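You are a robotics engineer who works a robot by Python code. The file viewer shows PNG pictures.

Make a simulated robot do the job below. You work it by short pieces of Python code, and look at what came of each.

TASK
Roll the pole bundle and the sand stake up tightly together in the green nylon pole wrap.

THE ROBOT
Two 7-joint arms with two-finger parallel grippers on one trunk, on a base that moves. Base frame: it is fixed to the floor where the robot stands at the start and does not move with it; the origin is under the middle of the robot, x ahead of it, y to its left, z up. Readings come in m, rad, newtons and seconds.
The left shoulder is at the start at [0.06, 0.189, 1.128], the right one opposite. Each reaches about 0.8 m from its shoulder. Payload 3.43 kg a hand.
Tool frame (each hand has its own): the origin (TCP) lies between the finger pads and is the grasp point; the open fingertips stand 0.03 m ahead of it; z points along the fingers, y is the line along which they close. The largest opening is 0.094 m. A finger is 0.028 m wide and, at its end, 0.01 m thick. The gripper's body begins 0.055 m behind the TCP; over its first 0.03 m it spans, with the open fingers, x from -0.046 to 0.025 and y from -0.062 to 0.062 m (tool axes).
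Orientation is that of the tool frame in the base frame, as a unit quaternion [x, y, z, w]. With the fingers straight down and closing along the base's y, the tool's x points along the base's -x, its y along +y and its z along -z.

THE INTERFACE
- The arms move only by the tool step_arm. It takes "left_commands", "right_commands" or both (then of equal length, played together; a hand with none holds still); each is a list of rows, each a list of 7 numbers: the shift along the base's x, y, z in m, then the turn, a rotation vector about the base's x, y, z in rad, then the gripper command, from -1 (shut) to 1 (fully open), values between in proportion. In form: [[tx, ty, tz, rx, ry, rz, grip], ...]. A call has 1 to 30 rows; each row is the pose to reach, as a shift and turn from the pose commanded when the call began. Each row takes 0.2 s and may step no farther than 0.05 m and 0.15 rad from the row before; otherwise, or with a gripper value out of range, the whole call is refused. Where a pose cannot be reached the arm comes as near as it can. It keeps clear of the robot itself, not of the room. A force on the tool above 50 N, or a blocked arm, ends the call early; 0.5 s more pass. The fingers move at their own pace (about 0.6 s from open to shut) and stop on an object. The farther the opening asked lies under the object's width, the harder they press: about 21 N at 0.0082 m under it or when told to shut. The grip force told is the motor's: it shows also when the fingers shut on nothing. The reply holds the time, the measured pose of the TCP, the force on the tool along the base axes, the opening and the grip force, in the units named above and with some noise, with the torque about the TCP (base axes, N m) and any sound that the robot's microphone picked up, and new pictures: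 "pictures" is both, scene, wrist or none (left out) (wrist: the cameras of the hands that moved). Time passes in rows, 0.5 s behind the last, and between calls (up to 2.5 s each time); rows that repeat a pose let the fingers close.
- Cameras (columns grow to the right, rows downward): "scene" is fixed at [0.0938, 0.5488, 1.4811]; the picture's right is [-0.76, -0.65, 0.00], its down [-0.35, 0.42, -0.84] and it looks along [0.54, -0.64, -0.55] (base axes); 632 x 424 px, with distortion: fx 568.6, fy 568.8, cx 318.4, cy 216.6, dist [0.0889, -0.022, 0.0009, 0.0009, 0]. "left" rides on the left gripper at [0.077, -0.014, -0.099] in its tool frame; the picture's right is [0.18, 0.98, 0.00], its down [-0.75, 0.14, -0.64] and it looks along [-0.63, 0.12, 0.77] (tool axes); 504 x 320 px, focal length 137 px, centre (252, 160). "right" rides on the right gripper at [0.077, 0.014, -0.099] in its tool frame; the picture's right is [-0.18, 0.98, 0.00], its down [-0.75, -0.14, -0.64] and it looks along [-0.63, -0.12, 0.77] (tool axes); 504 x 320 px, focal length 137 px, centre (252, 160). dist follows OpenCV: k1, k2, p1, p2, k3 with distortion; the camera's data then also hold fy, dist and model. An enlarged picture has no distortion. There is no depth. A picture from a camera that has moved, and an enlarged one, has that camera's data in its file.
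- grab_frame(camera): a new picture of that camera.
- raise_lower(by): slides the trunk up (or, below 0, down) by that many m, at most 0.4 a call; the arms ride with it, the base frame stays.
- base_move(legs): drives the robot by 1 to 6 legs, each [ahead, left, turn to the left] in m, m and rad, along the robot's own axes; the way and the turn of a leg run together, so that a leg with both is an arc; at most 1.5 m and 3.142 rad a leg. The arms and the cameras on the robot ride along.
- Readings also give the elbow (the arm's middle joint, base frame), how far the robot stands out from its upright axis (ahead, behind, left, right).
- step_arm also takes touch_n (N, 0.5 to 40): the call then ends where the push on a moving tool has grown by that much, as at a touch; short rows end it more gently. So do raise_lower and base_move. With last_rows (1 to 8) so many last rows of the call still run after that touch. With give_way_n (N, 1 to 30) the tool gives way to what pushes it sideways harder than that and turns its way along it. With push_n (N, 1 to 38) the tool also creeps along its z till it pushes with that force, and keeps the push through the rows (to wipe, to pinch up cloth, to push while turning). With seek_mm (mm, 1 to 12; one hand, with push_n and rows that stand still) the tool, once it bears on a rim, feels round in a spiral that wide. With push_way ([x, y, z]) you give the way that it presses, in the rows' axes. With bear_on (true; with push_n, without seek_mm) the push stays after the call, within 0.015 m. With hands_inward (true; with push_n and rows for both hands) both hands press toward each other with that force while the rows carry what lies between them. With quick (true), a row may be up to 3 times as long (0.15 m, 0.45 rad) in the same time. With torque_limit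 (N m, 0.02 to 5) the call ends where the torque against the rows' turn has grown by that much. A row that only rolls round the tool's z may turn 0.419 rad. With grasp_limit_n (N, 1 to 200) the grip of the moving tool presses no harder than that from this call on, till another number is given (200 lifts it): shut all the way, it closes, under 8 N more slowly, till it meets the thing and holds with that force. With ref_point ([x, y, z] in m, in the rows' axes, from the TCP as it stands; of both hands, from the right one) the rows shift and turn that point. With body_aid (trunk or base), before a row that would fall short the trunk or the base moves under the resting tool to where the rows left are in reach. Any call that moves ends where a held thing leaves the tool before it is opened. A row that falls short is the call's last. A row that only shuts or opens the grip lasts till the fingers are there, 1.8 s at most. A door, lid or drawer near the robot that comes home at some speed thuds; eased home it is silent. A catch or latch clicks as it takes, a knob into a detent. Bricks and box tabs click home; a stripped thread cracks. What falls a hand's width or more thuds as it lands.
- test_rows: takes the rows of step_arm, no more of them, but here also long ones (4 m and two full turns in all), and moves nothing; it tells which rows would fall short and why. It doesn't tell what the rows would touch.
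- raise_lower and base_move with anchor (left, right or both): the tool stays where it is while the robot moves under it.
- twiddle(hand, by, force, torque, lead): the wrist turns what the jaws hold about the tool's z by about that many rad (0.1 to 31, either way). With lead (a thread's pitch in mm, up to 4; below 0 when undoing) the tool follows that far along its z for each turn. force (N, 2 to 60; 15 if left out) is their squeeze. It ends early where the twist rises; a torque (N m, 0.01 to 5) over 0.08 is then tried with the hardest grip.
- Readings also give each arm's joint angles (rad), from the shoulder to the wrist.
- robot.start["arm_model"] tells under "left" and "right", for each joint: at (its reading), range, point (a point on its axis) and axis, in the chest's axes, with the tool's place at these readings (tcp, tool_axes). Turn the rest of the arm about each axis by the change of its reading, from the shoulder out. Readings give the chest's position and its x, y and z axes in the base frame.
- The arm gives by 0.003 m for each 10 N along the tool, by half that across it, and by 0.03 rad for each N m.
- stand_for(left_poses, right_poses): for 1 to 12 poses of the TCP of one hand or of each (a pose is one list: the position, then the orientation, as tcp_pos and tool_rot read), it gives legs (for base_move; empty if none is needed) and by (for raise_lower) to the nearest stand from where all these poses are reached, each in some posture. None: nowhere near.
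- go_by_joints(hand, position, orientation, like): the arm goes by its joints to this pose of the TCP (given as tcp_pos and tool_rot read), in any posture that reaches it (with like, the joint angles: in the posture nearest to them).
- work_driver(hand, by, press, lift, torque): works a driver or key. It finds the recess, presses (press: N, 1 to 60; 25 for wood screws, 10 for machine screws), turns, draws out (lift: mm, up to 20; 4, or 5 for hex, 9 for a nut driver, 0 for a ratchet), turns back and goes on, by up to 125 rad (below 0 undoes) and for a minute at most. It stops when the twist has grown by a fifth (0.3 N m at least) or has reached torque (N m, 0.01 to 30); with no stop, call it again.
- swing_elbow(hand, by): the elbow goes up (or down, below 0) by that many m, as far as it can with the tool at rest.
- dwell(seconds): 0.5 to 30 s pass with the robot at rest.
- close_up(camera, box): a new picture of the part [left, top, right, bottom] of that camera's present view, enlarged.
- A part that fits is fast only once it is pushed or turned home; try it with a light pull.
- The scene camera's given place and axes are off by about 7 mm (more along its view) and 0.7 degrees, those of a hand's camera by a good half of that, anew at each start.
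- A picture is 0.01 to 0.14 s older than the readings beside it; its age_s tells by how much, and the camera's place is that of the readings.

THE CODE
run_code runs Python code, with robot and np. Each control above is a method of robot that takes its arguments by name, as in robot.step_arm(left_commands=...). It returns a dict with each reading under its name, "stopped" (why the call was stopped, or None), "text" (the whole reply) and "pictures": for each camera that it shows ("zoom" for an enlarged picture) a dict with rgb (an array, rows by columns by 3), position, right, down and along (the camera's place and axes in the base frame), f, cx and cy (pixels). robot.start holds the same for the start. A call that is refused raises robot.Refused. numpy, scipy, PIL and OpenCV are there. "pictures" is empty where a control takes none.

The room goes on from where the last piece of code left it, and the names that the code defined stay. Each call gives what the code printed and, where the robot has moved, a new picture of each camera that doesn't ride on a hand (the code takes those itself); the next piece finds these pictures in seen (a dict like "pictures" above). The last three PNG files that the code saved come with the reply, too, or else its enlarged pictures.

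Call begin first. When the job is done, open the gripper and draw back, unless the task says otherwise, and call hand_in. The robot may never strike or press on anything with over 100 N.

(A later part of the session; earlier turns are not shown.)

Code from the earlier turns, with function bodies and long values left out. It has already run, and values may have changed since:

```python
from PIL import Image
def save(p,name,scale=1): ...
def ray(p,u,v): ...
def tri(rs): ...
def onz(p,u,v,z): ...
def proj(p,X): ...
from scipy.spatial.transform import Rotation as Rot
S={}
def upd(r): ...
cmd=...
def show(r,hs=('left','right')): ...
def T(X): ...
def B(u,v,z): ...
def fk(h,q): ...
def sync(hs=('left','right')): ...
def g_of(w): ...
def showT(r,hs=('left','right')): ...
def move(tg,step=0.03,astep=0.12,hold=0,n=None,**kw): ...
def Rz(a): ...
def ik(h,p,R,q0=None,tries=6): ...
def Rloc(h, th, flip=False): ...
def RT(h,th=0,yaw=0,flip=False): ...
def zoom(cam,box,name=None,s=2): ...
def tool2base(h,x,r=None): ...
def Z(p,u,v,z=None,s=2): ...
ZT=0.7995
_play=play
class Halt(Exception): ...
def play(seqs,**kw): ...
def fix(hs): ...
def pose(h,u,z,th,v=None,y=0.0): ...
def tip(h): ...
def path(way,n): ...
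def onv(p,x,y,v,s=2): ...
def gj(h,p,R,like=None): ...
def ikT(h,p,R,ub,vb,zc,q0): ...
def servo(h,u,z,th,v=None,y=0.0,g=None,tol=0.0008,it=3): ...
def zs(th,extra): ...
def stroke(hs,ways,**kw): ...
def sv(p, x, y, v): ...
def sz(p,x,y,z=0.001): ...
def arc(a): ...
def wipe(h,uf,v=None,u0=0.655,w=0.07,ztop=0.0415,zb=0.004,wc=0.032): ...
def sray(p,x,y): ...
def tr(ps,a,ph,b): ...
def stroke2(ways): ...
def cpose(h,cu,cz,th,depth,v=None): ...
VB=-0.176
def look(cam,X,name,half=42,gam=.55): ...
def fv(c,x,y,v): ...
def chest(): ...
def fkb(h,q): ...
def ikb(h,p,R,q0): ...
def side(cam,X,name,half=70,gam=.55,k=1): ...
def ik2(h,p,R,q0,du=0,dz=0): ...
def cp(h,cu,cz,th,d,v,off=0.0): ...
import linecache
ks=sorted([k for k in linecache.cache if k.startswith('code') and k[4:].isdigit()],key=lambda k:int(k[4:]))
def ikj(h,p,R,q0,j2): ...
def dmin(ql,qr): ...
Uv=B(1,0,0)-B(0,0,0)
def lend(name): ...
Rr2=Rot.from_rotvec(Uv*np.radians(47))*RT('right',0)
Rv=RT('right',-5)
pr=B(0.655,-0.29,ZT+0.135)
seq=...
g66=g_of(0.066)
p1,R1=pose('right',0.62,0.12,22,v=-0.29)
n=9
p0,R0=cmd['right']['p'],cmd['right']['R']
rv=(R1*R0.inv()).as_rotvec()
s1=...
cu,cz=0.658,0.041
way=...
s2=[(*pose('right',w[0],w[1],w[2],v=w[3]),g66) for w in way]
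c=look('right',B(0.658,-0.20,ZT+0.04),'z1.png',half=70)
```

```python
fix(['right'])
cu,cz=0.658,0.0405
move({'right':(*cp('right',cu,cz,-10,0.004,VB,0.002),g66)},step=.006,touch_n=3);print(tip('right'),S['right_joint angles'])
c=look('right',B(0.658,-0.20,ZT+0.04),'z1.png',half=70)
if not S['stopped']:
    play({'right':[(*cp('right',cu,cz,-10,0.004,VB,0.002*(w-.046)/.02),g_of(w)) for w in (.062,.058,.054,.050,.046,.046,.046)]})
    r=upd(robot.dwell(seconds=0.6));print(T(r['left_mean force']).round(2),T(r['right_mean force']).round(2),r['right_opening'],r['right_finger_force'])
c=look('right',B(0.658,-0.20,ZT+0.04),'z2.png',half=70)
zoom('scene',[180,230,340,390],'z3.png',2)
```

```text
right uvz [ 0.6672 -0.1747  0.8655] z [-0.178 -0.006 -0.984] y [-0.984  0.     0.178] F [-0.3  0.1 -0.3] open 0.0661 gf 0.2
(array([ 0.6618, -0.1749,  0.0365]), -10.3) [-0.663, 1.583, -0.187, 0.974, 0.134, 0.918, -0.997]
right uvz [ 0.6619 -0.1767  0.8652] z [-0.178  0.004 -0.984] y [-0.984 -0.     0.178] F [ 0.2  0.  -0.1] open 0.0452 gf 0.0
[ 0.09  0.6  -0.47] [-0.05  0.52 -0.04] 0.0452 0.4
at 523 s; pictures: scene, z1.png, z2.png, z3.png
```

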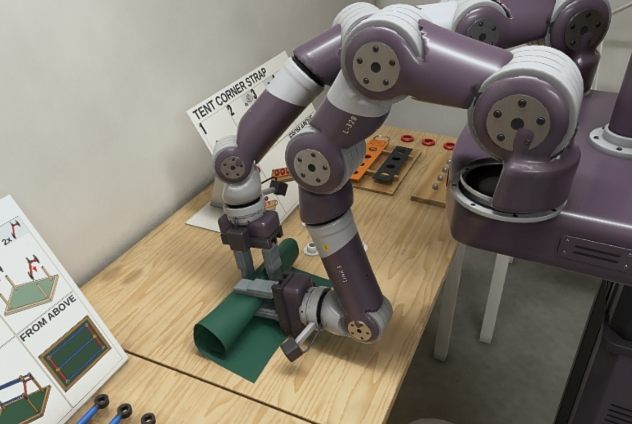

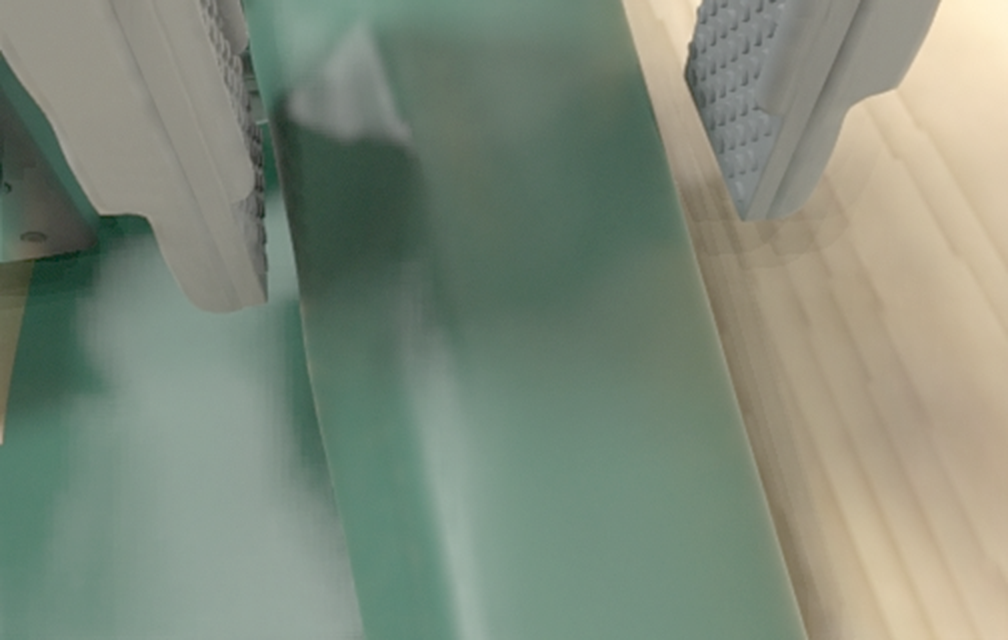

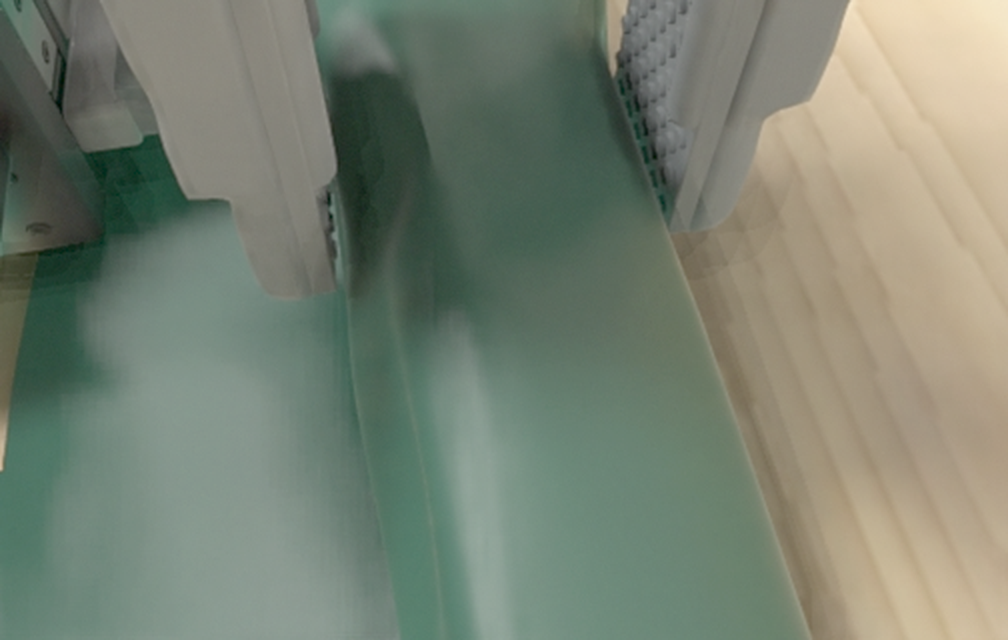

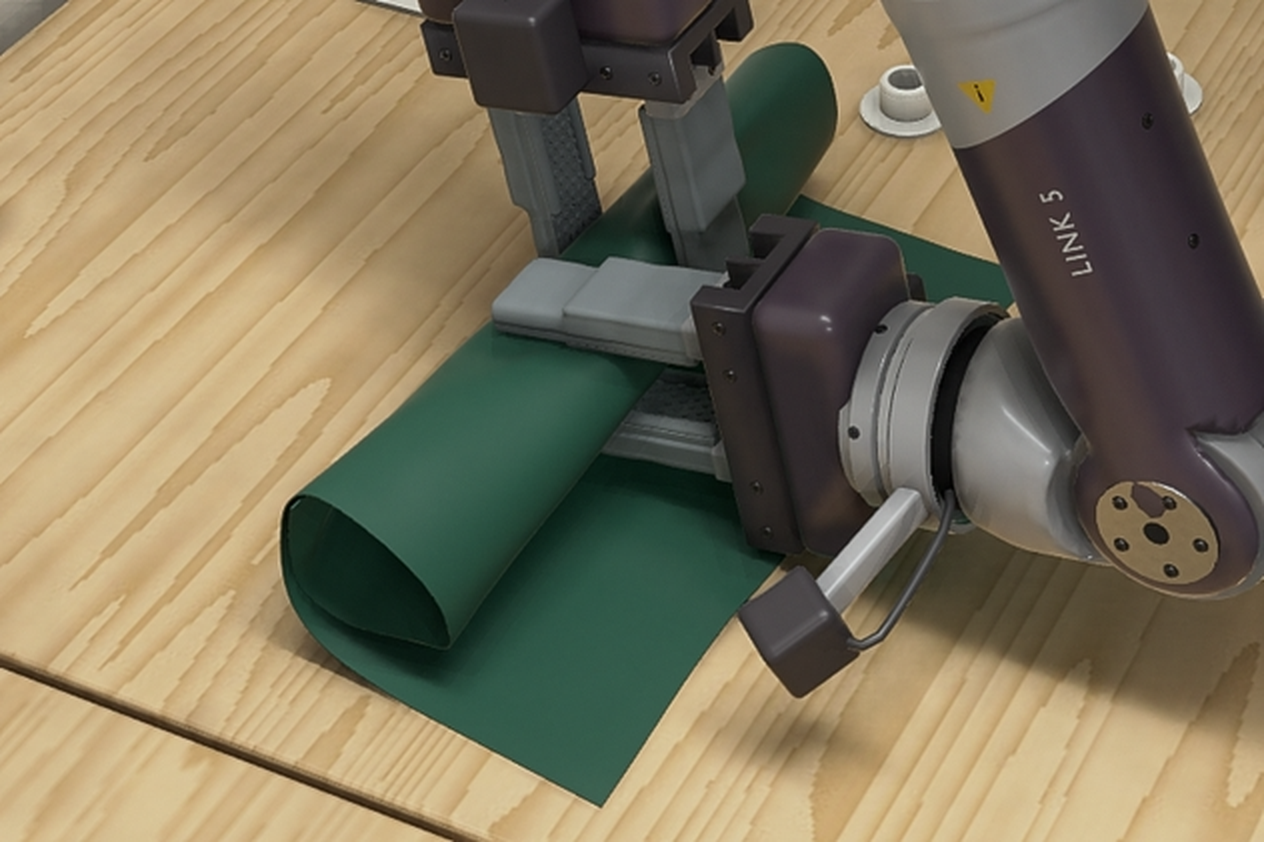

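```python
def mf():
    r=upd(robot.dwell(seconds=0.6));print('FL',T(r['left_mean force']).round(2),'FR',T(r['right_mean force']).round(2),'open',r['left_opening'],r['right_opening'],'gf',r['left_finger_force'],r['right_finger_force']);return r
move({'right':(*cp('right',cu,cz,-10,0.018,VB),g_of(.046))},step=.003,hold=1);print(tip('right'))
move({'right':(None,None,-1)},hold=5,grasp_limit_n=9);mf()
c=look('right',B(0.658,-0.20,ZT+0.04),'z2.png',half=70)
lend('z1.png')
```

```text
right uvz [ 0.6594 -0.1762  0.8511] z [-0.178  0.004 -0.984] y [-0.984 -0.     0.178] F [-0.1  0.5  0.2] open 0.0452 gf 0.7
(array([ 0.654 , -0.1761,  0.0221]), -10.3)
right uvz [ 0.6612 -0.1752  0.8525] z [-0.183  0.001 -0.983] y [-0.983  0.003  0.183] F [ 2.1 -0.4  0.9] open 0.0396 gf 7.8
FL [-2.02  0.42 -0.03] FR [ 1.62 -0.1   0.7 ] open 0.0282 0.0396 gf 12.7 7.2
at 529 s; pictures: scene, z2.png, z1.png
```

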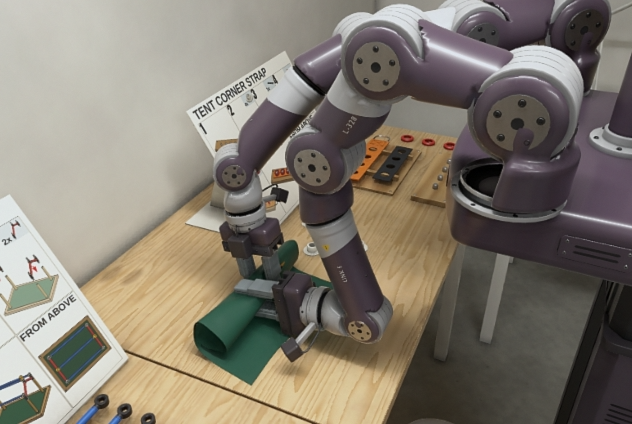

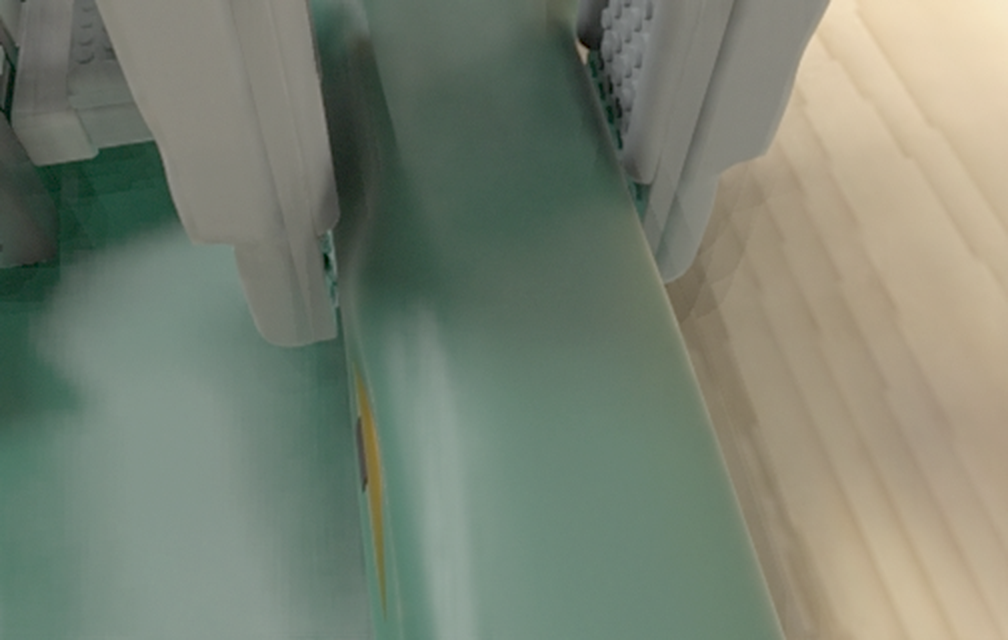

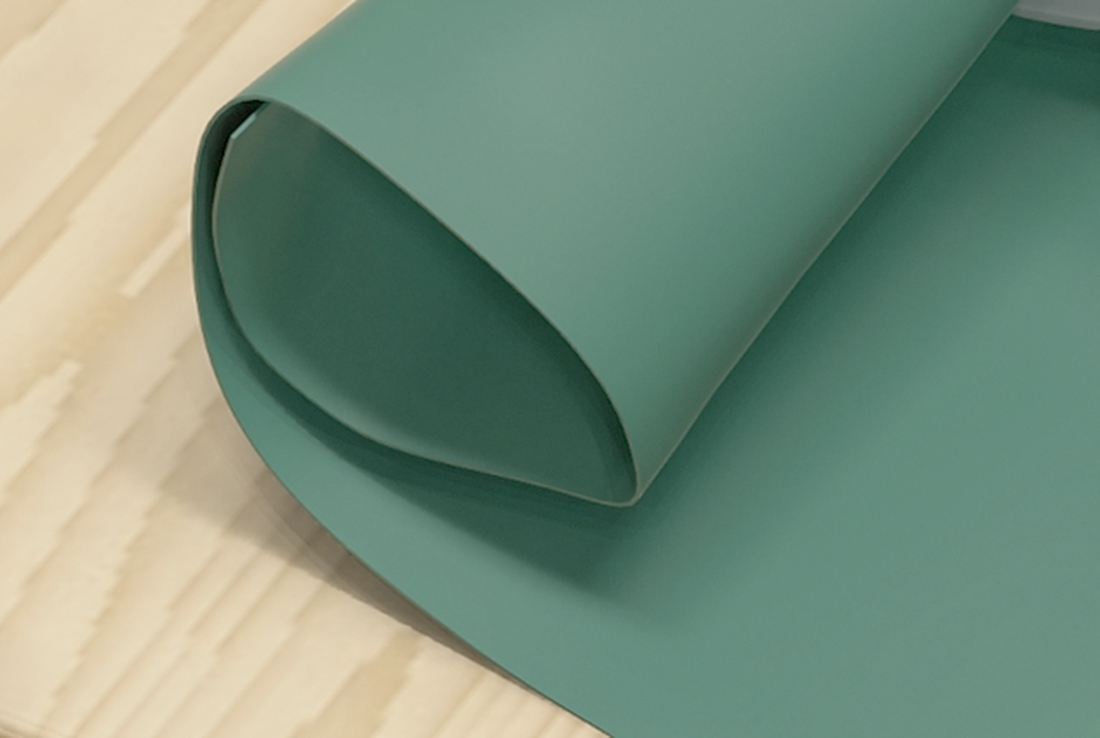

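```python
move({'right':(*cp('right',cu,cz,-10,0.018,VB,0.001),-1)},hold=3,grasp_limit_n=16)
g38=g_of(0.038)
move({'left':(None,None,g38)},hold=3);mf()
fix(['left']);t0,th0=tip('left');print(t0)
way=path([[t0[0],t0[2],80,t0[1]],[0.635,t0[2]+0.005,80,-0.120],[0.615,t0[2]+0.010,78,-0.09],[0.60,0.09,70,-0.05],[0.60,0.16,60,-0.03]],[8,4,4,3])
seq={'left':[(*pose('left',w[0],w[1],w[2],v=w[3]),g38) for w in way]}
_play(seq,test=True)
lend('z1.png')
```

```text
right uvz [ 0.6619 -0.1758  0.8536] z [-0.182 -0.001 -0.983] y [-0.983  0.003  0.182] F [-0.1  0.4  0.2] open 0.0386 gf 15.4
left uvz [ 0.6428 -0.1257  0.8419] z [ 0.984 -0.002 -0.176] y [ 0.176 -0.004  0.984] F [-0.5  0.4 -1.6] open 0.0377 gf 0.5
FL [-0.32  0.28 -1.85] FR [ 0.25 -0.09  0.43] open 0.0377 0.0396 gf 0.9 15.7
[ 0.6723 -0.1258  0.0371]
every row is in reach
at 537 s; pictures: scene, z1.png
```

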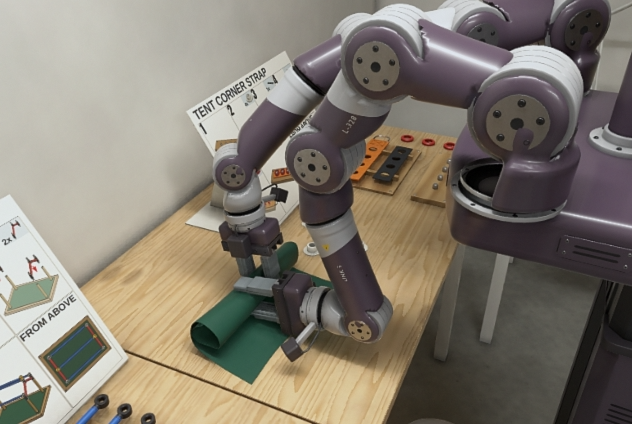

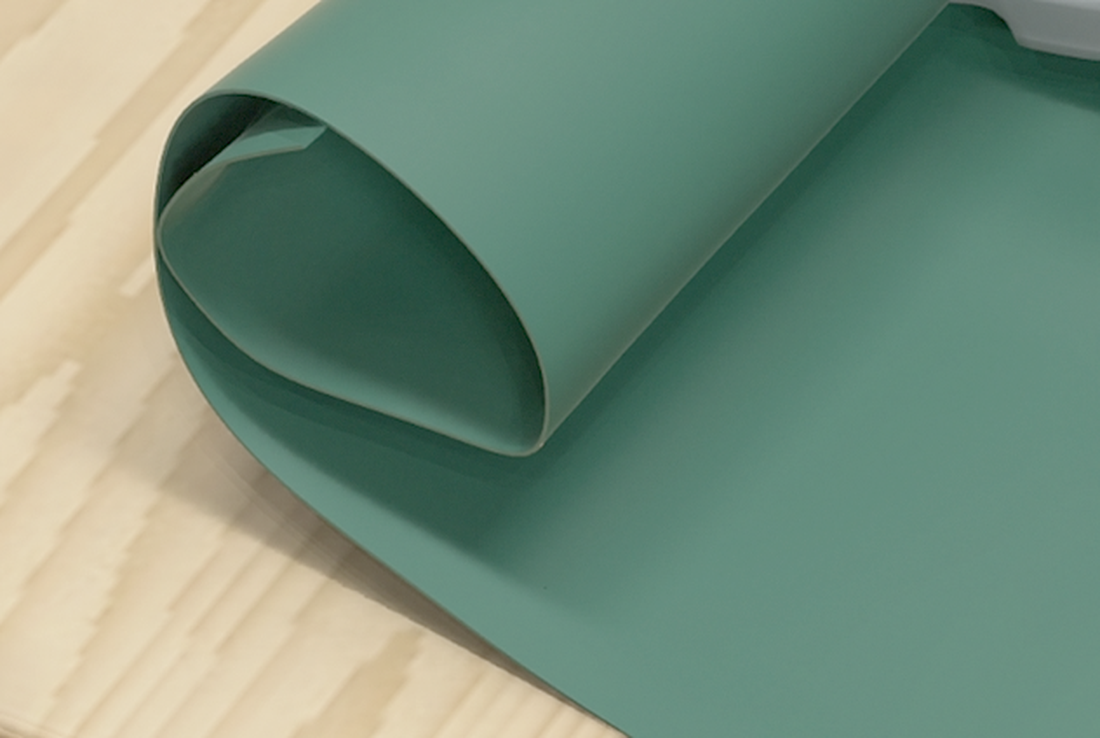

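```python
cz=0.0435
move({'right':(*cp('right',cu,cz,-10,0.018,VB,0.001),-1)},step=.002,hold=1);mf()
c=side('left',B(0.645,-0.09,ZT+0.035),'z1.png',half=60)
```

```text
right uvz [ 0.6608 -0.1765  0.8543] z [-0.181 -0.002 -0.984] y [-0.984  0.003  0.181] F [ 1.  -0.7 -0.3] open 0.038 gf 14.0
FL [-0.23 -0.13 -0.58] FR [ 0.39 -0.44 -0.69] open 0.0375 0.038 gf 0.6 13.7
at 538 s; pictures: scene, z1.png
```

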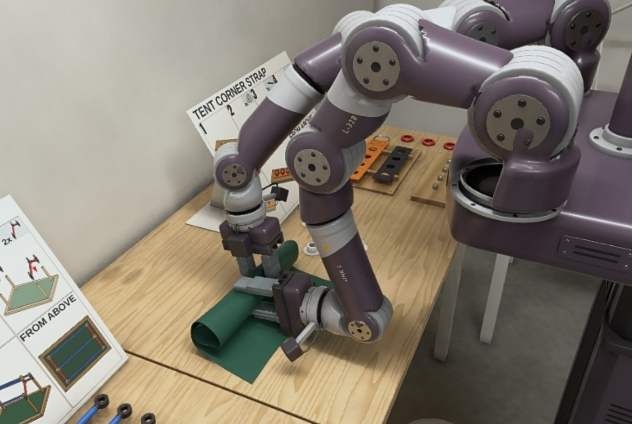

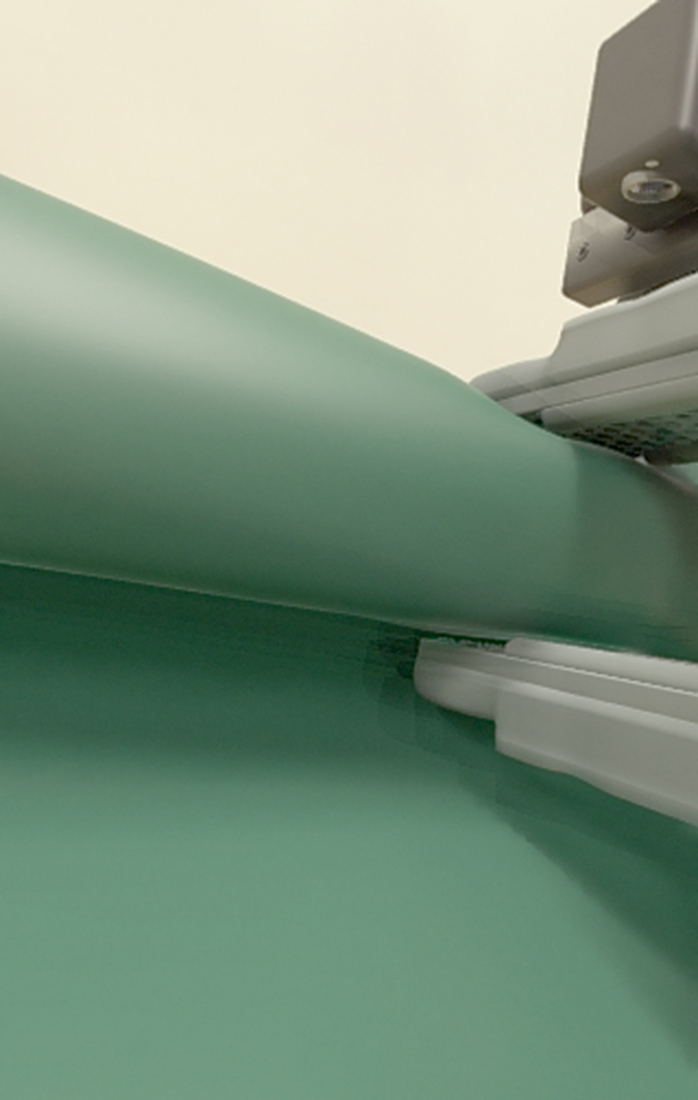

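```python
fix(['left']);t0,th0=tip('left');print(t0)
g54=g_of(0.054)
play({'left':[(*pose('left',t0[0]+0.0014*k/4,t0[2]+0.0075*k/4,80,v=t0[1]),g_of(0.038+0.016*k/4)) for k in (1,2,3,4,4)]},quiet=True)
z0=t0[2]+0.0075
way=path([[t0[0],z0,80,t0[1]],[0.628,z0+0.006,80,-0.120],[0.612,z0+0.012,78,-0.09],[0.60,0.10,70,-0.05],[0.60,0.16,60,-0.03]],[8,4,4,3])
seq={'left':[(*pose('left',w[0],w[1],w[2],v=w[3]),g54) for w in way]}
_play(seq,test=True)
play({'left':seq['left'][:12]},touch_n=3)
if not S['stopped']: play({'left':seq['left'][12:]})
print(S['left_joint angles']);mf()
lend('z1.png');zoom('scene',[180,230,340,390],'z3.png',2)
```

```text
[ 0.6722 -0.1257  0.0374]
every row is in reach
left uvz [ 0.5831 -0.0899  0.8615] z [ 0.98  -0.001 -0.201] y [0.201 0.005 0.979] F [-0.7 -1.   0.2] open 0.0541 gf 0.1
left uvz [ 0.5765 -0.0297  0.9741] z [ 0.866  0.001 -0.499] y [0.499 0.003 0.866] F [-1.3  0.4  0.1] open 0.0541 gf 0.0
[0.677, 0.531, 1.117, 1.939, -0.581, -1.412, -1.847]
FL [-0.04 -0.01  0.17] FR [-0.1  -0.25 -1.  ] open 0.0541 0.038 gf 0.1 14.0
at 546 s; pictures: scene, z1.png, z3.png
```

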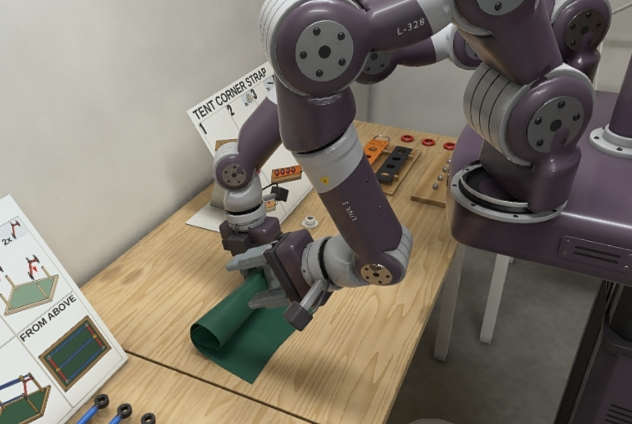

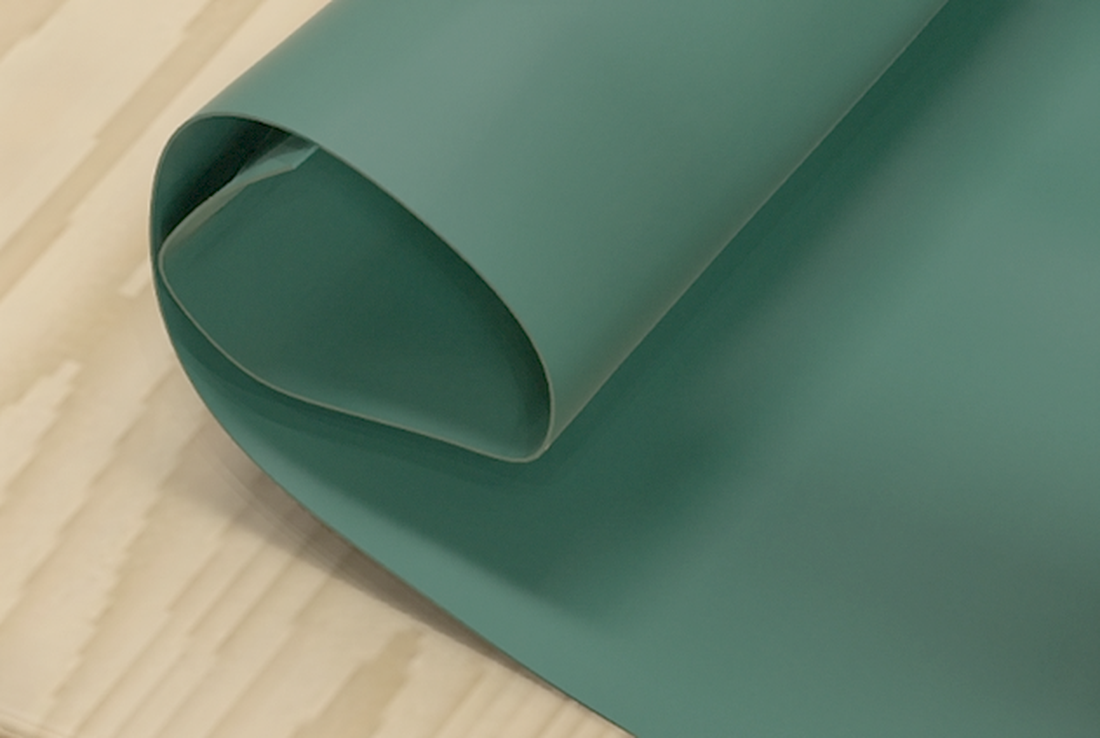

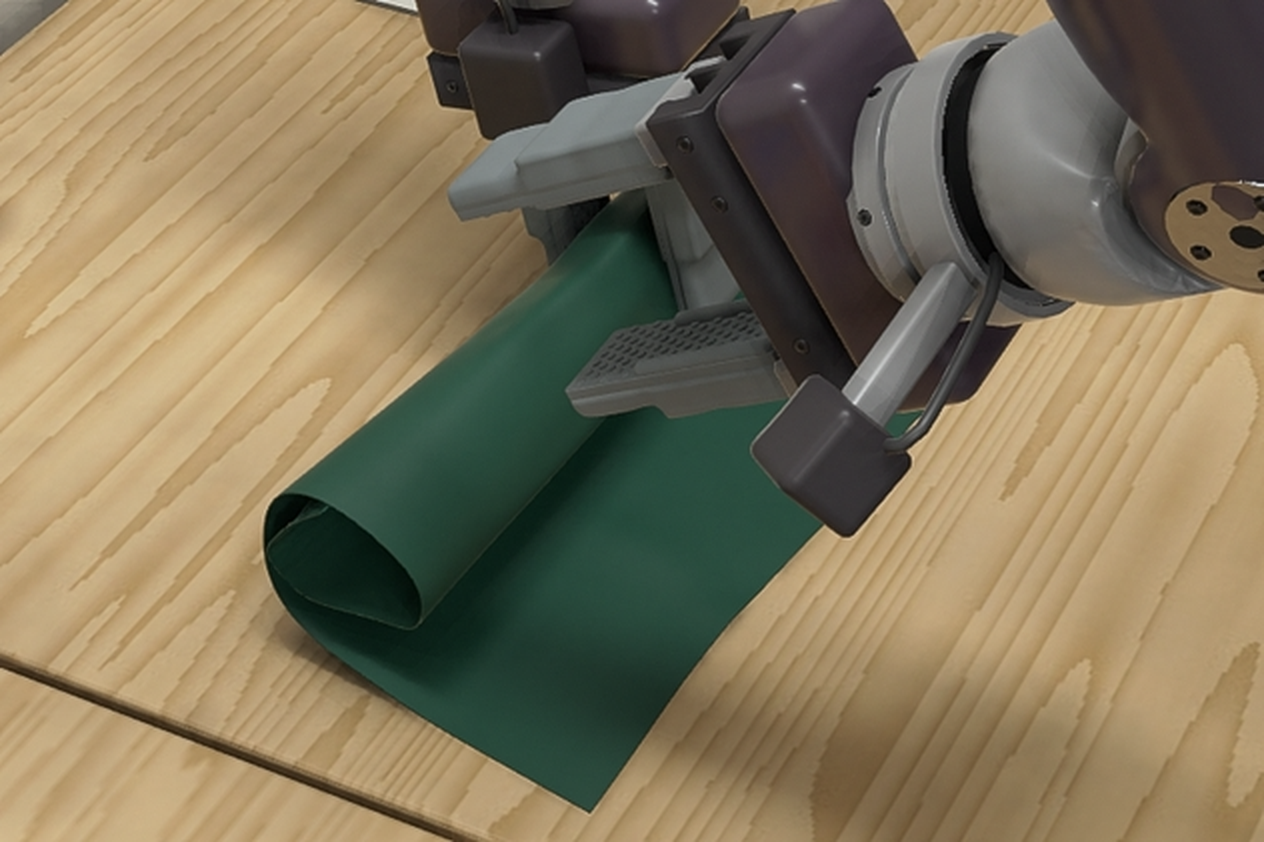

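```python
q0=np.array(S['left_joint angles'])
e,q1=ikb('left',*pose('left',0.62,0.15,0,v=0.0),[0.3,0.8,0.1,1.9,0,0.3,-1.9]);print(e,q1.round(2))
for s in np.linspace(0,1,5):
    p,R,pts=fkb('left',q0+(q1-q0)*s);print(T(p).round(3),T(R[:,2]).round(2),T(pts[5]).round(3))
gj('left',*pose('left',0.62,0.15,0,v=0.0),like=[float(x) for x in q1])
Rl35=Rot.from_rotvec(-Uv*np.radians(35))*RT('left',0)
pl=B(0.655,0.028,ZT+0.078)
n=7;p0,R0=cmd['left']['p'],cmd['left']['R'];rv=(Rl35*R0.inv()).as_rotvec()
seq={'left':[(p0+(pl-p0)*(i+1)/n,Rot.from_rotvec(rv*(i+1)/n)*R0,g_of(0.09)) for i in range(n)]}
_play(seq,test=True)
```

```text
5.4438535150499354e-08 [ 0.35  0.75  0.15  1.96 -0.    0.28 -1.92]
[ 0.574 -0.03   0.975] [ 0.87  0.   -0.5 ] [ 0.396 -0.03   1.077]
[0.595 0.002 0.942] [ 0.68  0.04 -0.73] [ 0.455 -0.005  1.091]
[0.608 0.025 0.933] [ 0.46  0.08 -0.88] [0.514 0.008 1.114]
[0.616 0.026 0.947] [ 0.22  0.08 -0.97] [0.57  0.01  1.146]
[ 0.62  -0.     0.979] [ 0. -0. -1.] [0.62  0.    1.184]
None [0.353, 0.693, 0.25, 1.906, 0.003, 0.293, -1.932]
left uvz [ 0.6199 -0.0015  0.9796] z [-0.001 -0.006 -1.   ] y [ 1.    -0.002 -0.001] F [ 0.9 -0.9  0. ] open 0.0541 gf 0.0
every row is in reach
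at 548 s; pictures: scene
```

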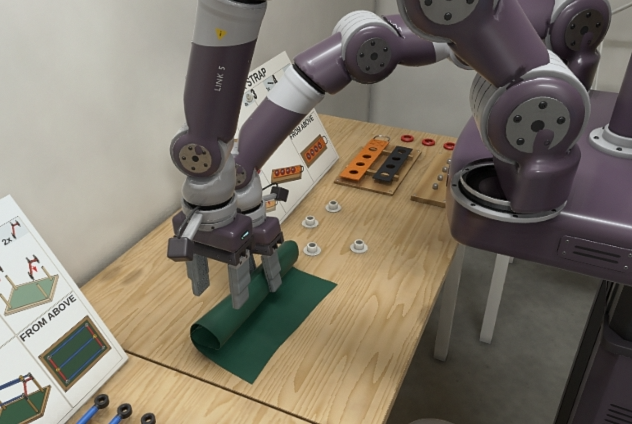

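```python
play(seq,touch_n=3);print(S['left_joint angles'])
c=look('left',B(0.664,-0.025,ZT+0.04),'z1.png',half=42,gam=.5)
```

```text
left uvz [0.6547 0.0304 0.878 ] z [-0.002 -0.568 -0.823] y [ 1.    -0.001 -0.002] F [-0.1  0.3 -0.1] open 0.0902 gf 0.1
[0.627, 1.276, 0.18, 1.237, 0.607, 0.93, -2.686]
at 553 s; pictures: scene, z1.png
```

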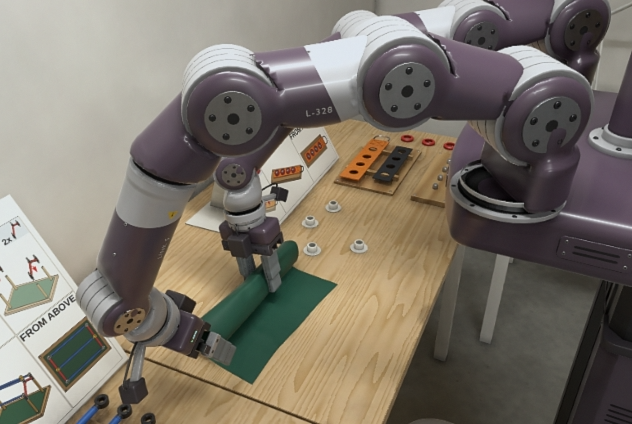

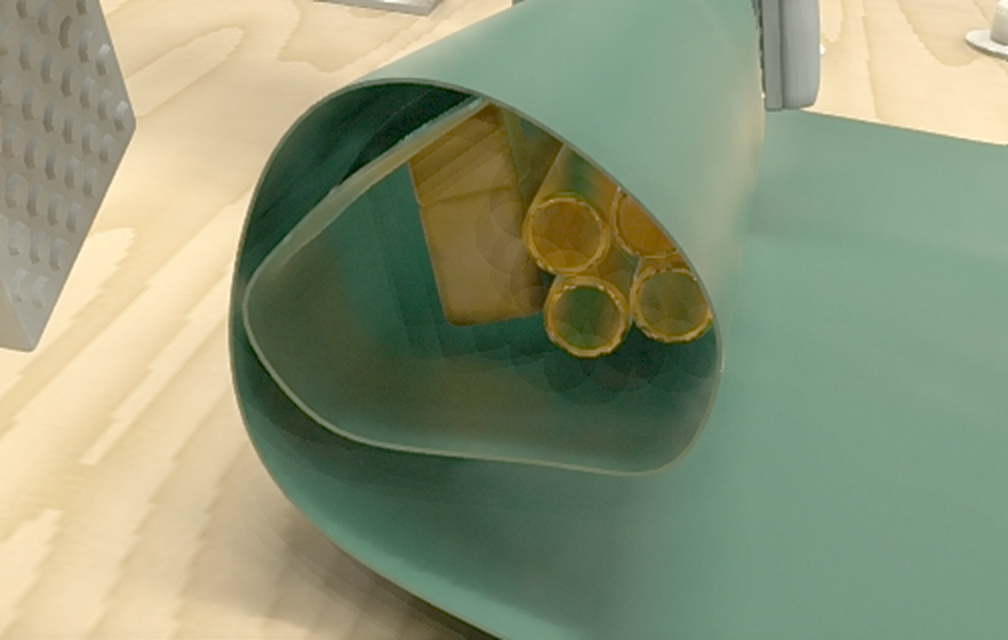

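```python
fix(['right']);t0,th0=tip('right');print(t0,th0)
way=path([[t0[0],t0[2],th0],[0.661,0.018,0],[0.664,0.0055,0]],[4,6])
play({'right':[(*pose('right',w[0],w[1],w[2],v=VB),-1) for w in way+[way[-1]]]},touch_n=2.5);mf();print(tip('right'))
c=look('left',B(0.668,-0.025,ZT+0.028),'z1.png',half=42,gam=.5)
p=robot.grab_frame(camera='right')['pictures']['right'];im=np.clip((p['rgb']/255.)**.6*255,0,255).astype(np.uint8)[::-1,::-1]
Image.fromarray(im).resize((1008,640),Image.LANCZOS).save('z2.png');pR=p
cz3=zoom('scene',[180,230,340,390],'z3.png',2)
```

```text
[ 0.6557 -0.1762  0.0251] -10.3
STOPPED stopped in row 11 (right hand): the force on the tool changed by as much as was asked; the commanded pose now lies on the row's line, as far along as the tool got
right uvz [ 0.665  -0.1744  0.8376] z [ 0.001 -0.002 -1.   ] y [-1.    -0.003 -0.001] F [1.1 0.5 0.3] open 0.038 gf 14.3
FL [-0.39 -0.26 -0.01] FR [ 0.4  -0.09 -0.4 ] open 0.0902 0.038 gf 0.1 13.9
(array([ 0.665 , -0.1744,  0.0082]), 0.1)
at 557 s; pictures: scene, z1.png, z2.png, z3.png
```

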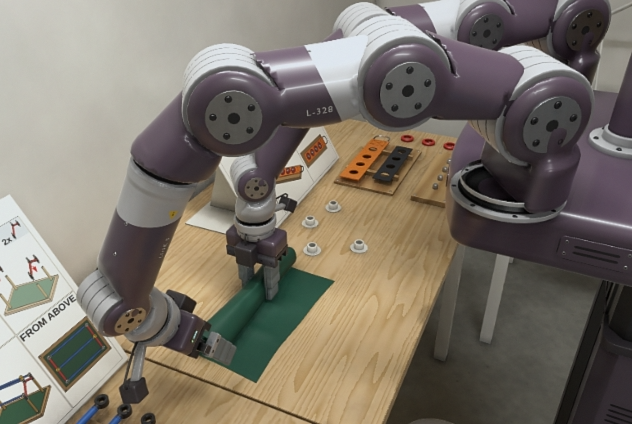

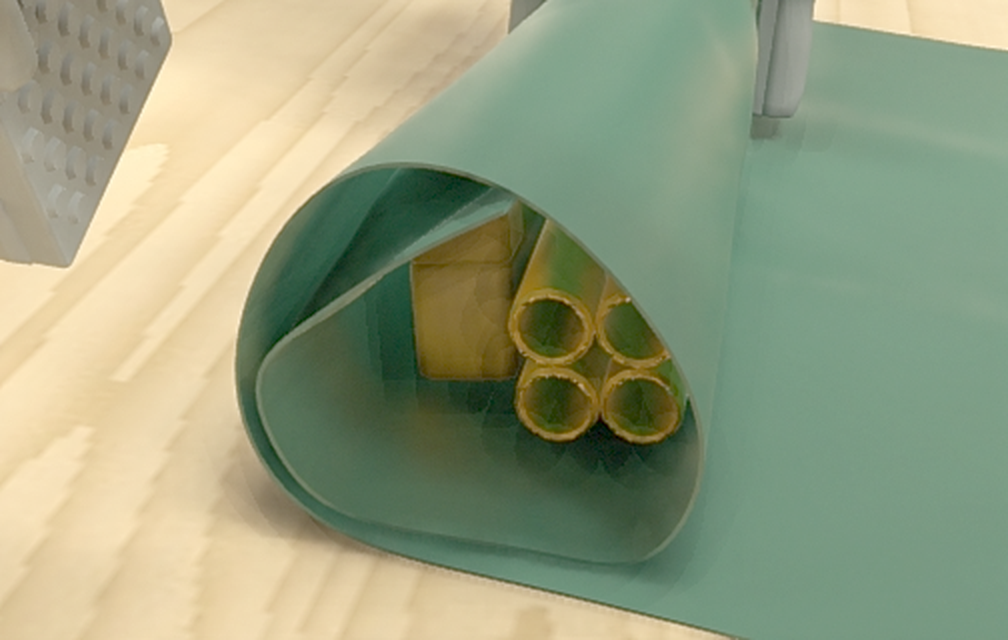

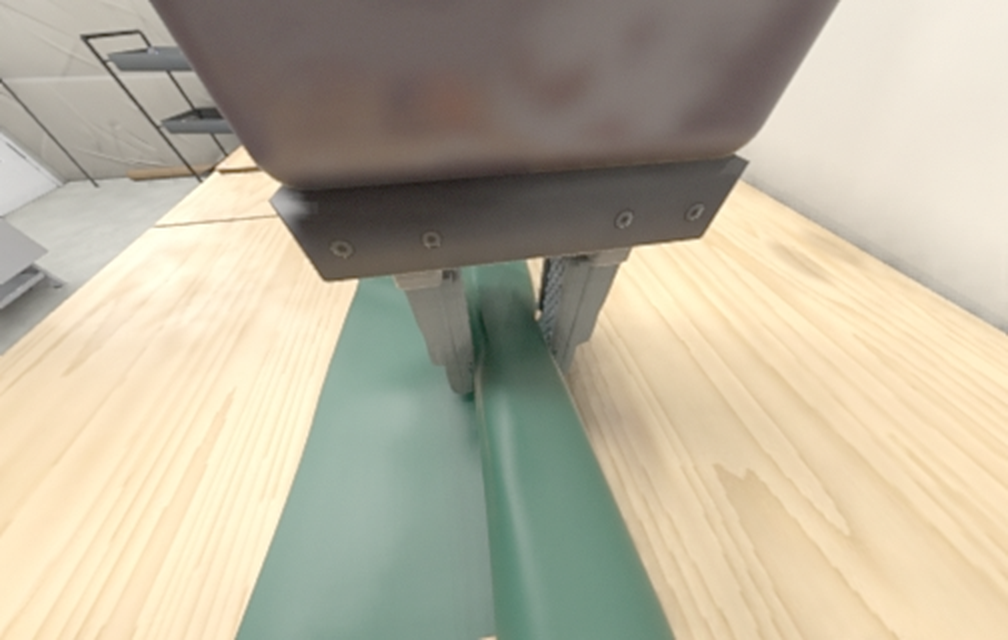

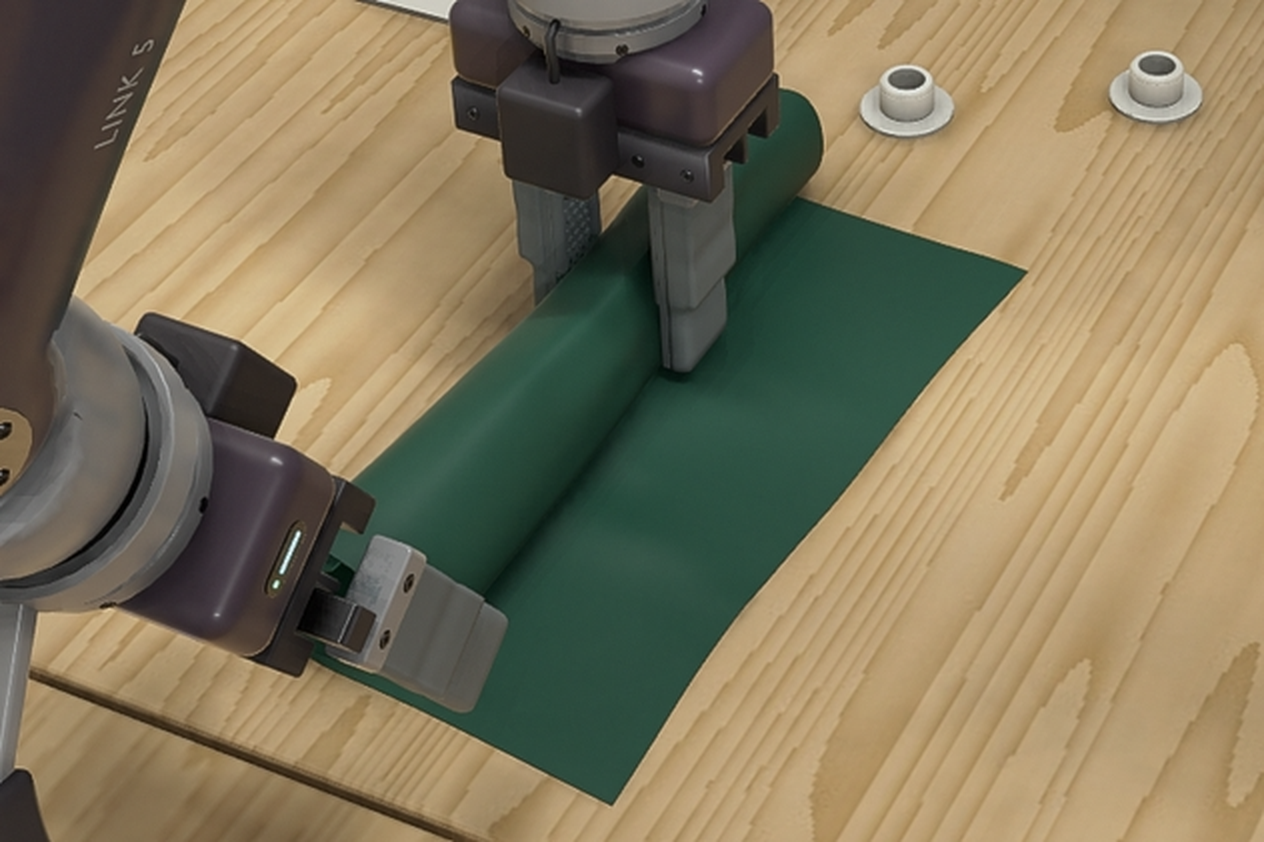

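```python
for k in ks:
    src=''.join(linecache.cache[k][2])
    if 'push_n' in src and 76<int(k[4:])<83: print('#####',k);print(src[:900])
move({'left':(B(0.63,0.01,ZT+0.17),Rot.from_rotvec(-Uv*np.radians(12))*RT('left',0),-1)},step=.02,quiet=True)
q0=np.array(S['left_joint angles'])
e,q1=ikb('left',*pose('left',0.585,0.13,35,v=-0.06),[0.3,0.6,0.8,1.9,-0.2,-0.8,-1.8]);print(e,q1.round(2))
for s in np.linspace(0,1,5):
    p,R,pts=fkb('left',q0+(q1-q0)*s);print(T(p).round(3),T(R[:,2]).round(2),T(pts[5]).round(3))
qr=np.array(S['right_joint angles'])
for u in (0.598,0.565):
  for v in (-0.13,-0.15):
    e,q=ikb('left',*pose('left',u,0.008,35,v=v),q1);print(u,v,round(e,4),q.round(2),round(dmin(q,qr),3))
```

```text
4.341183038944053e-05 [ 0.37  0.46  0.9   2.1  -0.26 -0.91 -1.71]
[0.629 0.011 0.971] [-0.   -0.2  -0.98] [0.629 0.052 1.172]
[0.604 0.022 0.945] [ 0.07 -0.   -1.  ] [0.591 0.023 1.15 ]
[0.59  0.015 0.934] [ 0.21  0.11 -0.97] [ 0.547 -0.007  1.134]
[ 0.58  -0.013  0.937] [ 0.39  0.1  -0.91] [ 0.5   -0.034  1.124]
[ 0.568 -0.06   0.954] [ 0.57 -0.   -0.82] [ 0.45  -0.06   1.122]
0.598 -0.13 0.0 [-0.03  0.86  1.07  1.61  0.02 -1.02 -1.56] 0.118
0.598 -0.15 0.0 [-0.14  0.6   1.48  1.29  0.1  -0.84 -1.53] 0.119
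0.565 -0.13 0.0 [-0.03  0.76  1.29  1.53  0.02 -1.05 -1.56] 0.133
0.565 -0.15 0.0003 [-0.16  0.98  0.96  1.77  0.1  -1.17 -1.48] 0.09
at 559 s; pictures: scene
```

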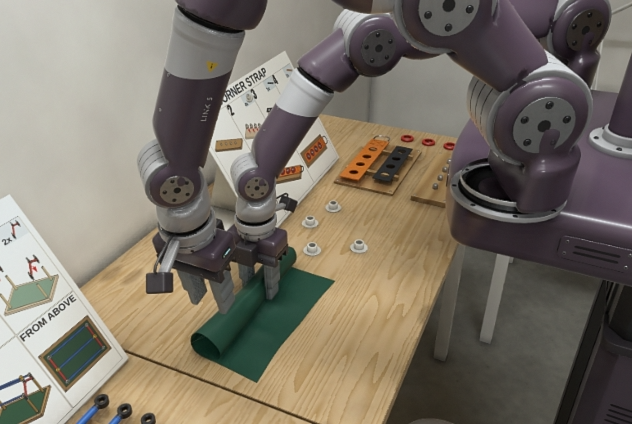

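```python
print(np.array([T(x) for x in fkb('right',qr)[2]]).round(3))
for th in (40,50):
  for u in (0.60,0.567):
    for j2 in (0.6,0.8,1.0):
        e,q=ikj('left',*pose('left',u,0.008,th,v=-0.135),[0,.8,1.2,1.5,0,-1.1,-1.57],j2);print(th,u,j2,round(e,4),q.round(2),round(dmin(q,qr),3),T(fkb('left',q)[2][3]).round(3))
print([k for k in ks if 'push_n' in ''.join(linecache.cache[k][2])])
k=[k for k in ks if 'push_n' in ''.join(linecache.cache[k][2])]
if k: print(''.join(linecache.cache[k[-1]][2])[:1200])
```

```text
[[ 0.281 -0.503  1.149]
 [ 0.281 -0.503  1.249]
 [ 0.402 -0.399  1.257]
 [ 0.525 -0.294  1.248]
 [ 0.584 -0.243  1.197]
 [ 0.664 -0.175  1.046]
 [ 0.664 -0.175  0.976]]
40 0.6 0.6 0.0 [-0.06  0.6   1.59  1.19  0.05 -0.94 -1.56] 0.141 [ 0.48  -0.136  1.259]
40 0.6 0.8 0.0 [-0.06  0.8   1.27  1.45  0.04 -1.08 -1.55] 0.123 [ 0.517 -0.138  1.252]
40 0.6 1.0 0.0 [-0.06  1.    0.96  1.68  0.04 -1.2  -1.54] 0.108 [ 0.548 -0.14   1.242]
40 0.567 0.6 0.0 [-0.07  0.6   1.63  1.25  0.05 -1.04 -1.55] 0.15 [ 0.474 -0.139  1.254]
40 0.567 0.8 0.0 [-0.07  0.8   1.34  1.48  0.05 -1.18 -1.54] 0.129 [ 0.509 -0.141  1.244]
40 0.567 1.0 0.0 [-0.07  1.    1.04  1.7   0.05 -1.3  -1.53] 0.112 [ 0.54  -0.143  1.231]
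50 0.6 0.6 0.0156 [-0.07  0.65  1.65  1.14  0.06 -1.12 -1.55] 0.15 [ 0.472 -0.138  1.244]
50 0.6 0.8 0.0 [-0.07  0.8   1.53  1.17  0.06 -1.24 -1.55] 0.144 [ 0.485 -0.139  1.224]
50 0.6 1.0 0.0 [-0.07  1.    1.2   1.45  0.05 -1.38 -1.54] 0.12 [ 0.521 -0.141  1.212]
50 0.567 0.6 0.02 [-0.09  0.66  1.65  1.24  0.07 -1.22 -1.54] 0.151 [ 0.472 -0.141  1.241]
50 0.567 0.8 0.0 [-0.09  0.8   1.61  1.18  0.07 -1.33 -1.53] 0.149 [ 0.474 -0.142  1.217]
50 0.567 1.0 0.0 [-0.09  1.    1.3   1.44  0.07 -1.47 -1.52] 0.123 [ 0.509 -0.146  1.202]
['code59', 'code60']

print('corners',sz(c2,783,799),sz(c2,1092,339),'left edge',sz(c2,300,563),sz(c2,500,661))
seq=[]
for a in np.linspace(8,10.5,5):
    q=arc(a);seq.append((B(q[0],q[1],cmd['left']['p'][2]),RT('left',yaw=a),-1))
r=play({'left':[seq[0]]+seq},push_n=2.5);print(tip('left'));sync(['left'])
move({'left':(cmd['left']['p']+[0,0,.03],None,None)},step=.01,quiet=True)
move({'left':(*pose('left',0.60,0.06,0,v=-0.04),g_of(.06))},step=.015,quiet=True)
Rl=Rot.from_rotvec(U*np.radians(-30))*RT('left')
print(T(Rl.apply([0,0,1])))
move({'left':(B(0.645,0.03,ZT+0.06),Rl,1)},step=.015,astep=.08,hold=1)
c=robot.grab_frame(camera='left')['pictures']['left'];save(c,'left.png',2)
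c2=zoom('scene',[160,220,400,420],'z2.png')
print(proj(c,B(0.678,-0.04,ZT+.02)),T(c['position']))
at 559 s; pictures: none, as the robot has not moved
```

```python
e,q1=ikj('left',*pose('left',0.59,0.12,40,v=-0.06),[0.3,0.4,1.2,1.8,-0.2,-0.9,-1.7],0.3);print(e,q1.round(2))
gj('left',*pose('left',0.59,0.12,40,v=-0.06),like=[float(x) for x in q1])
VP=-0.135
way=path([[0.59,0.12,40,-0.06],[0.595,0.05,40,-0.09],[0.598,0.022,40,VP]],[4,5])
seq={'left':[(*pose('left',w[0],w[1],w[2],v=w[3]),-1) for w in way]}
_play(seq,test=True)
play({'left':seq['left'][:4]});print(S['left_joint angles'],dmin(np.array(S['left_joint angles']),qr))
e,q=ikj('left',*seq['left'][-1][:2],np.array(S['left_joint angles']),S['left_joint angles'][1]+0.1);print(q.round(2),dmin(q,qr))
```

```text
1.1642027541258842e-11 [ 0.39  0.3   1.24  1.86 -0.31 -0.94 -1.69]
None [0.386, 0.293, 0.995, 2.117, -0.297, -0.948, -1.695]
left uvz [ 0.5706 -0.0606  0.9428] z [ 0.642  0.006 -0.767] y [0.767 0.004 0.642] F [ 1.1 -0.3 -0.6] open 0.0003 gf 2.2
every row is in reach
left uvz [ 0.5757 -0.0884  0.872 ] z [ 0.641 -0.003 -0.767] y [ 0.767 -0.004  0.641] F [-0.2 -0.1  0. ] open 0.0003 gf 2.1
[0.225, 0.546, 1.117, 1.864, -0.168, -1.075, -1.67] 0.18863600771538833
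[-0.06  0.65  1.16  1.74  0.04 -1.1  -1.55] 0.12357034171883383
at 563 s; pictures: scene
```

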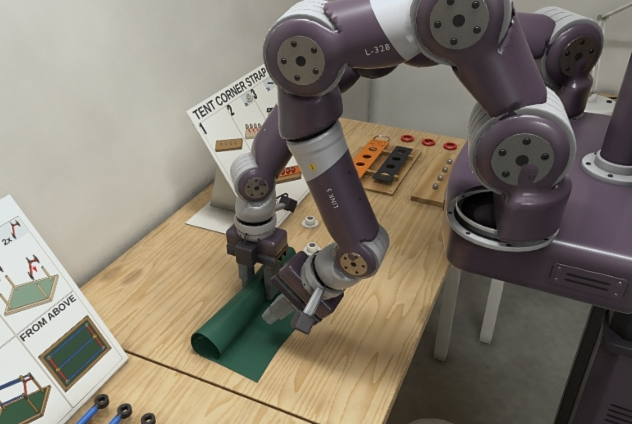

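```python
print(T(S['chest position']),S['right_joint angles'])
qr=np.array(S['right_joint angles'])
ql=np.array(S['left_joint angles'])
for j2 in (0.35,0.45,0.55,0.7):
    e,q=ikj('left',cmd['left']['p'],cmd['left']['R'],ql,j2);e2,q2=ikj('left',*seq['left'][-1][:2],q,j2+0.08);print(j2,round(e,4),q.round(2),T(fkb('left',q)[2][3]).round(3),round(dmin(q2,qr),3))
pr,Rr_=np.array(S['right_tcp_pos']),Rot.from_quat(S['right_tool_rot'])
e2,q2=ikj('left',*seq['left'][-1][:2],ql,0.63)
for j2 in (1.15,1.25,1.4,1.55,1.7):
    e,q=ikj('right',pr,Rr_,qr,j2);print('R',j2,round(e,4),q.round(2),T(fkb('right',q)[2][3]).round(3),round(dmin(q2,q),3))
```

```text
[ 0.221  -0.3141  1.2077] [-0.707, 1.403, -0.108, 1.225, -0.002, 0.621, -0.864]
0.35 0.0 [ 0.21  0.35  1.36  1.69 -0.17 -0.96 -1.64] [ 0.481 -0.082  1.3  ] 0.137
0.45 0.0 [ 0.21  0.45  1.24  1.78 -0.16 -1.02 -1.65] [ 0.497 -0.078  1.297] 0.129
0.55 0.0 [ 0.21  0.55  1.12  1.86 -0.15 -1.08 -1.66] [ 0.512 -0.075  1.293] 0.122
0.7 0.0 [ 0.21  0.7   0.92  1.99 -0.15 -1.16 -1.68] [ 0.533 -0.071  1.287] 0.113
R 1.15 0.0 [-0.7   1.15  0.52  0.75 -0.    0.72 -0.87] [ 0.508 -0.309  1.223] 0.125
R 1.25 0.0 [-0.7   1.25  0.24  0.99 -0.    0.66 -0.87] [ 0.517 -0.301  1.236] 0.124
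R 1.4 0.0 [-0.7   1.4  -0.09  1.21 -0.    0.62 -0.87] [ 0.523 -0.296  1.242] 0.123
R 1.55 0.0 [-0.7   1.55 -0.39  1.35 -0.    0.62 -0.87] [ 0.522 -0.297  1.242] 0.123
R 1.7 0.0165 [-0.7   1.65 -0.44  1.24 -0.    0.74 -0.87] [ 0.523 -0.296  1.221] 0.124
at 563 s; pictures: none, as the robot has not moved
```

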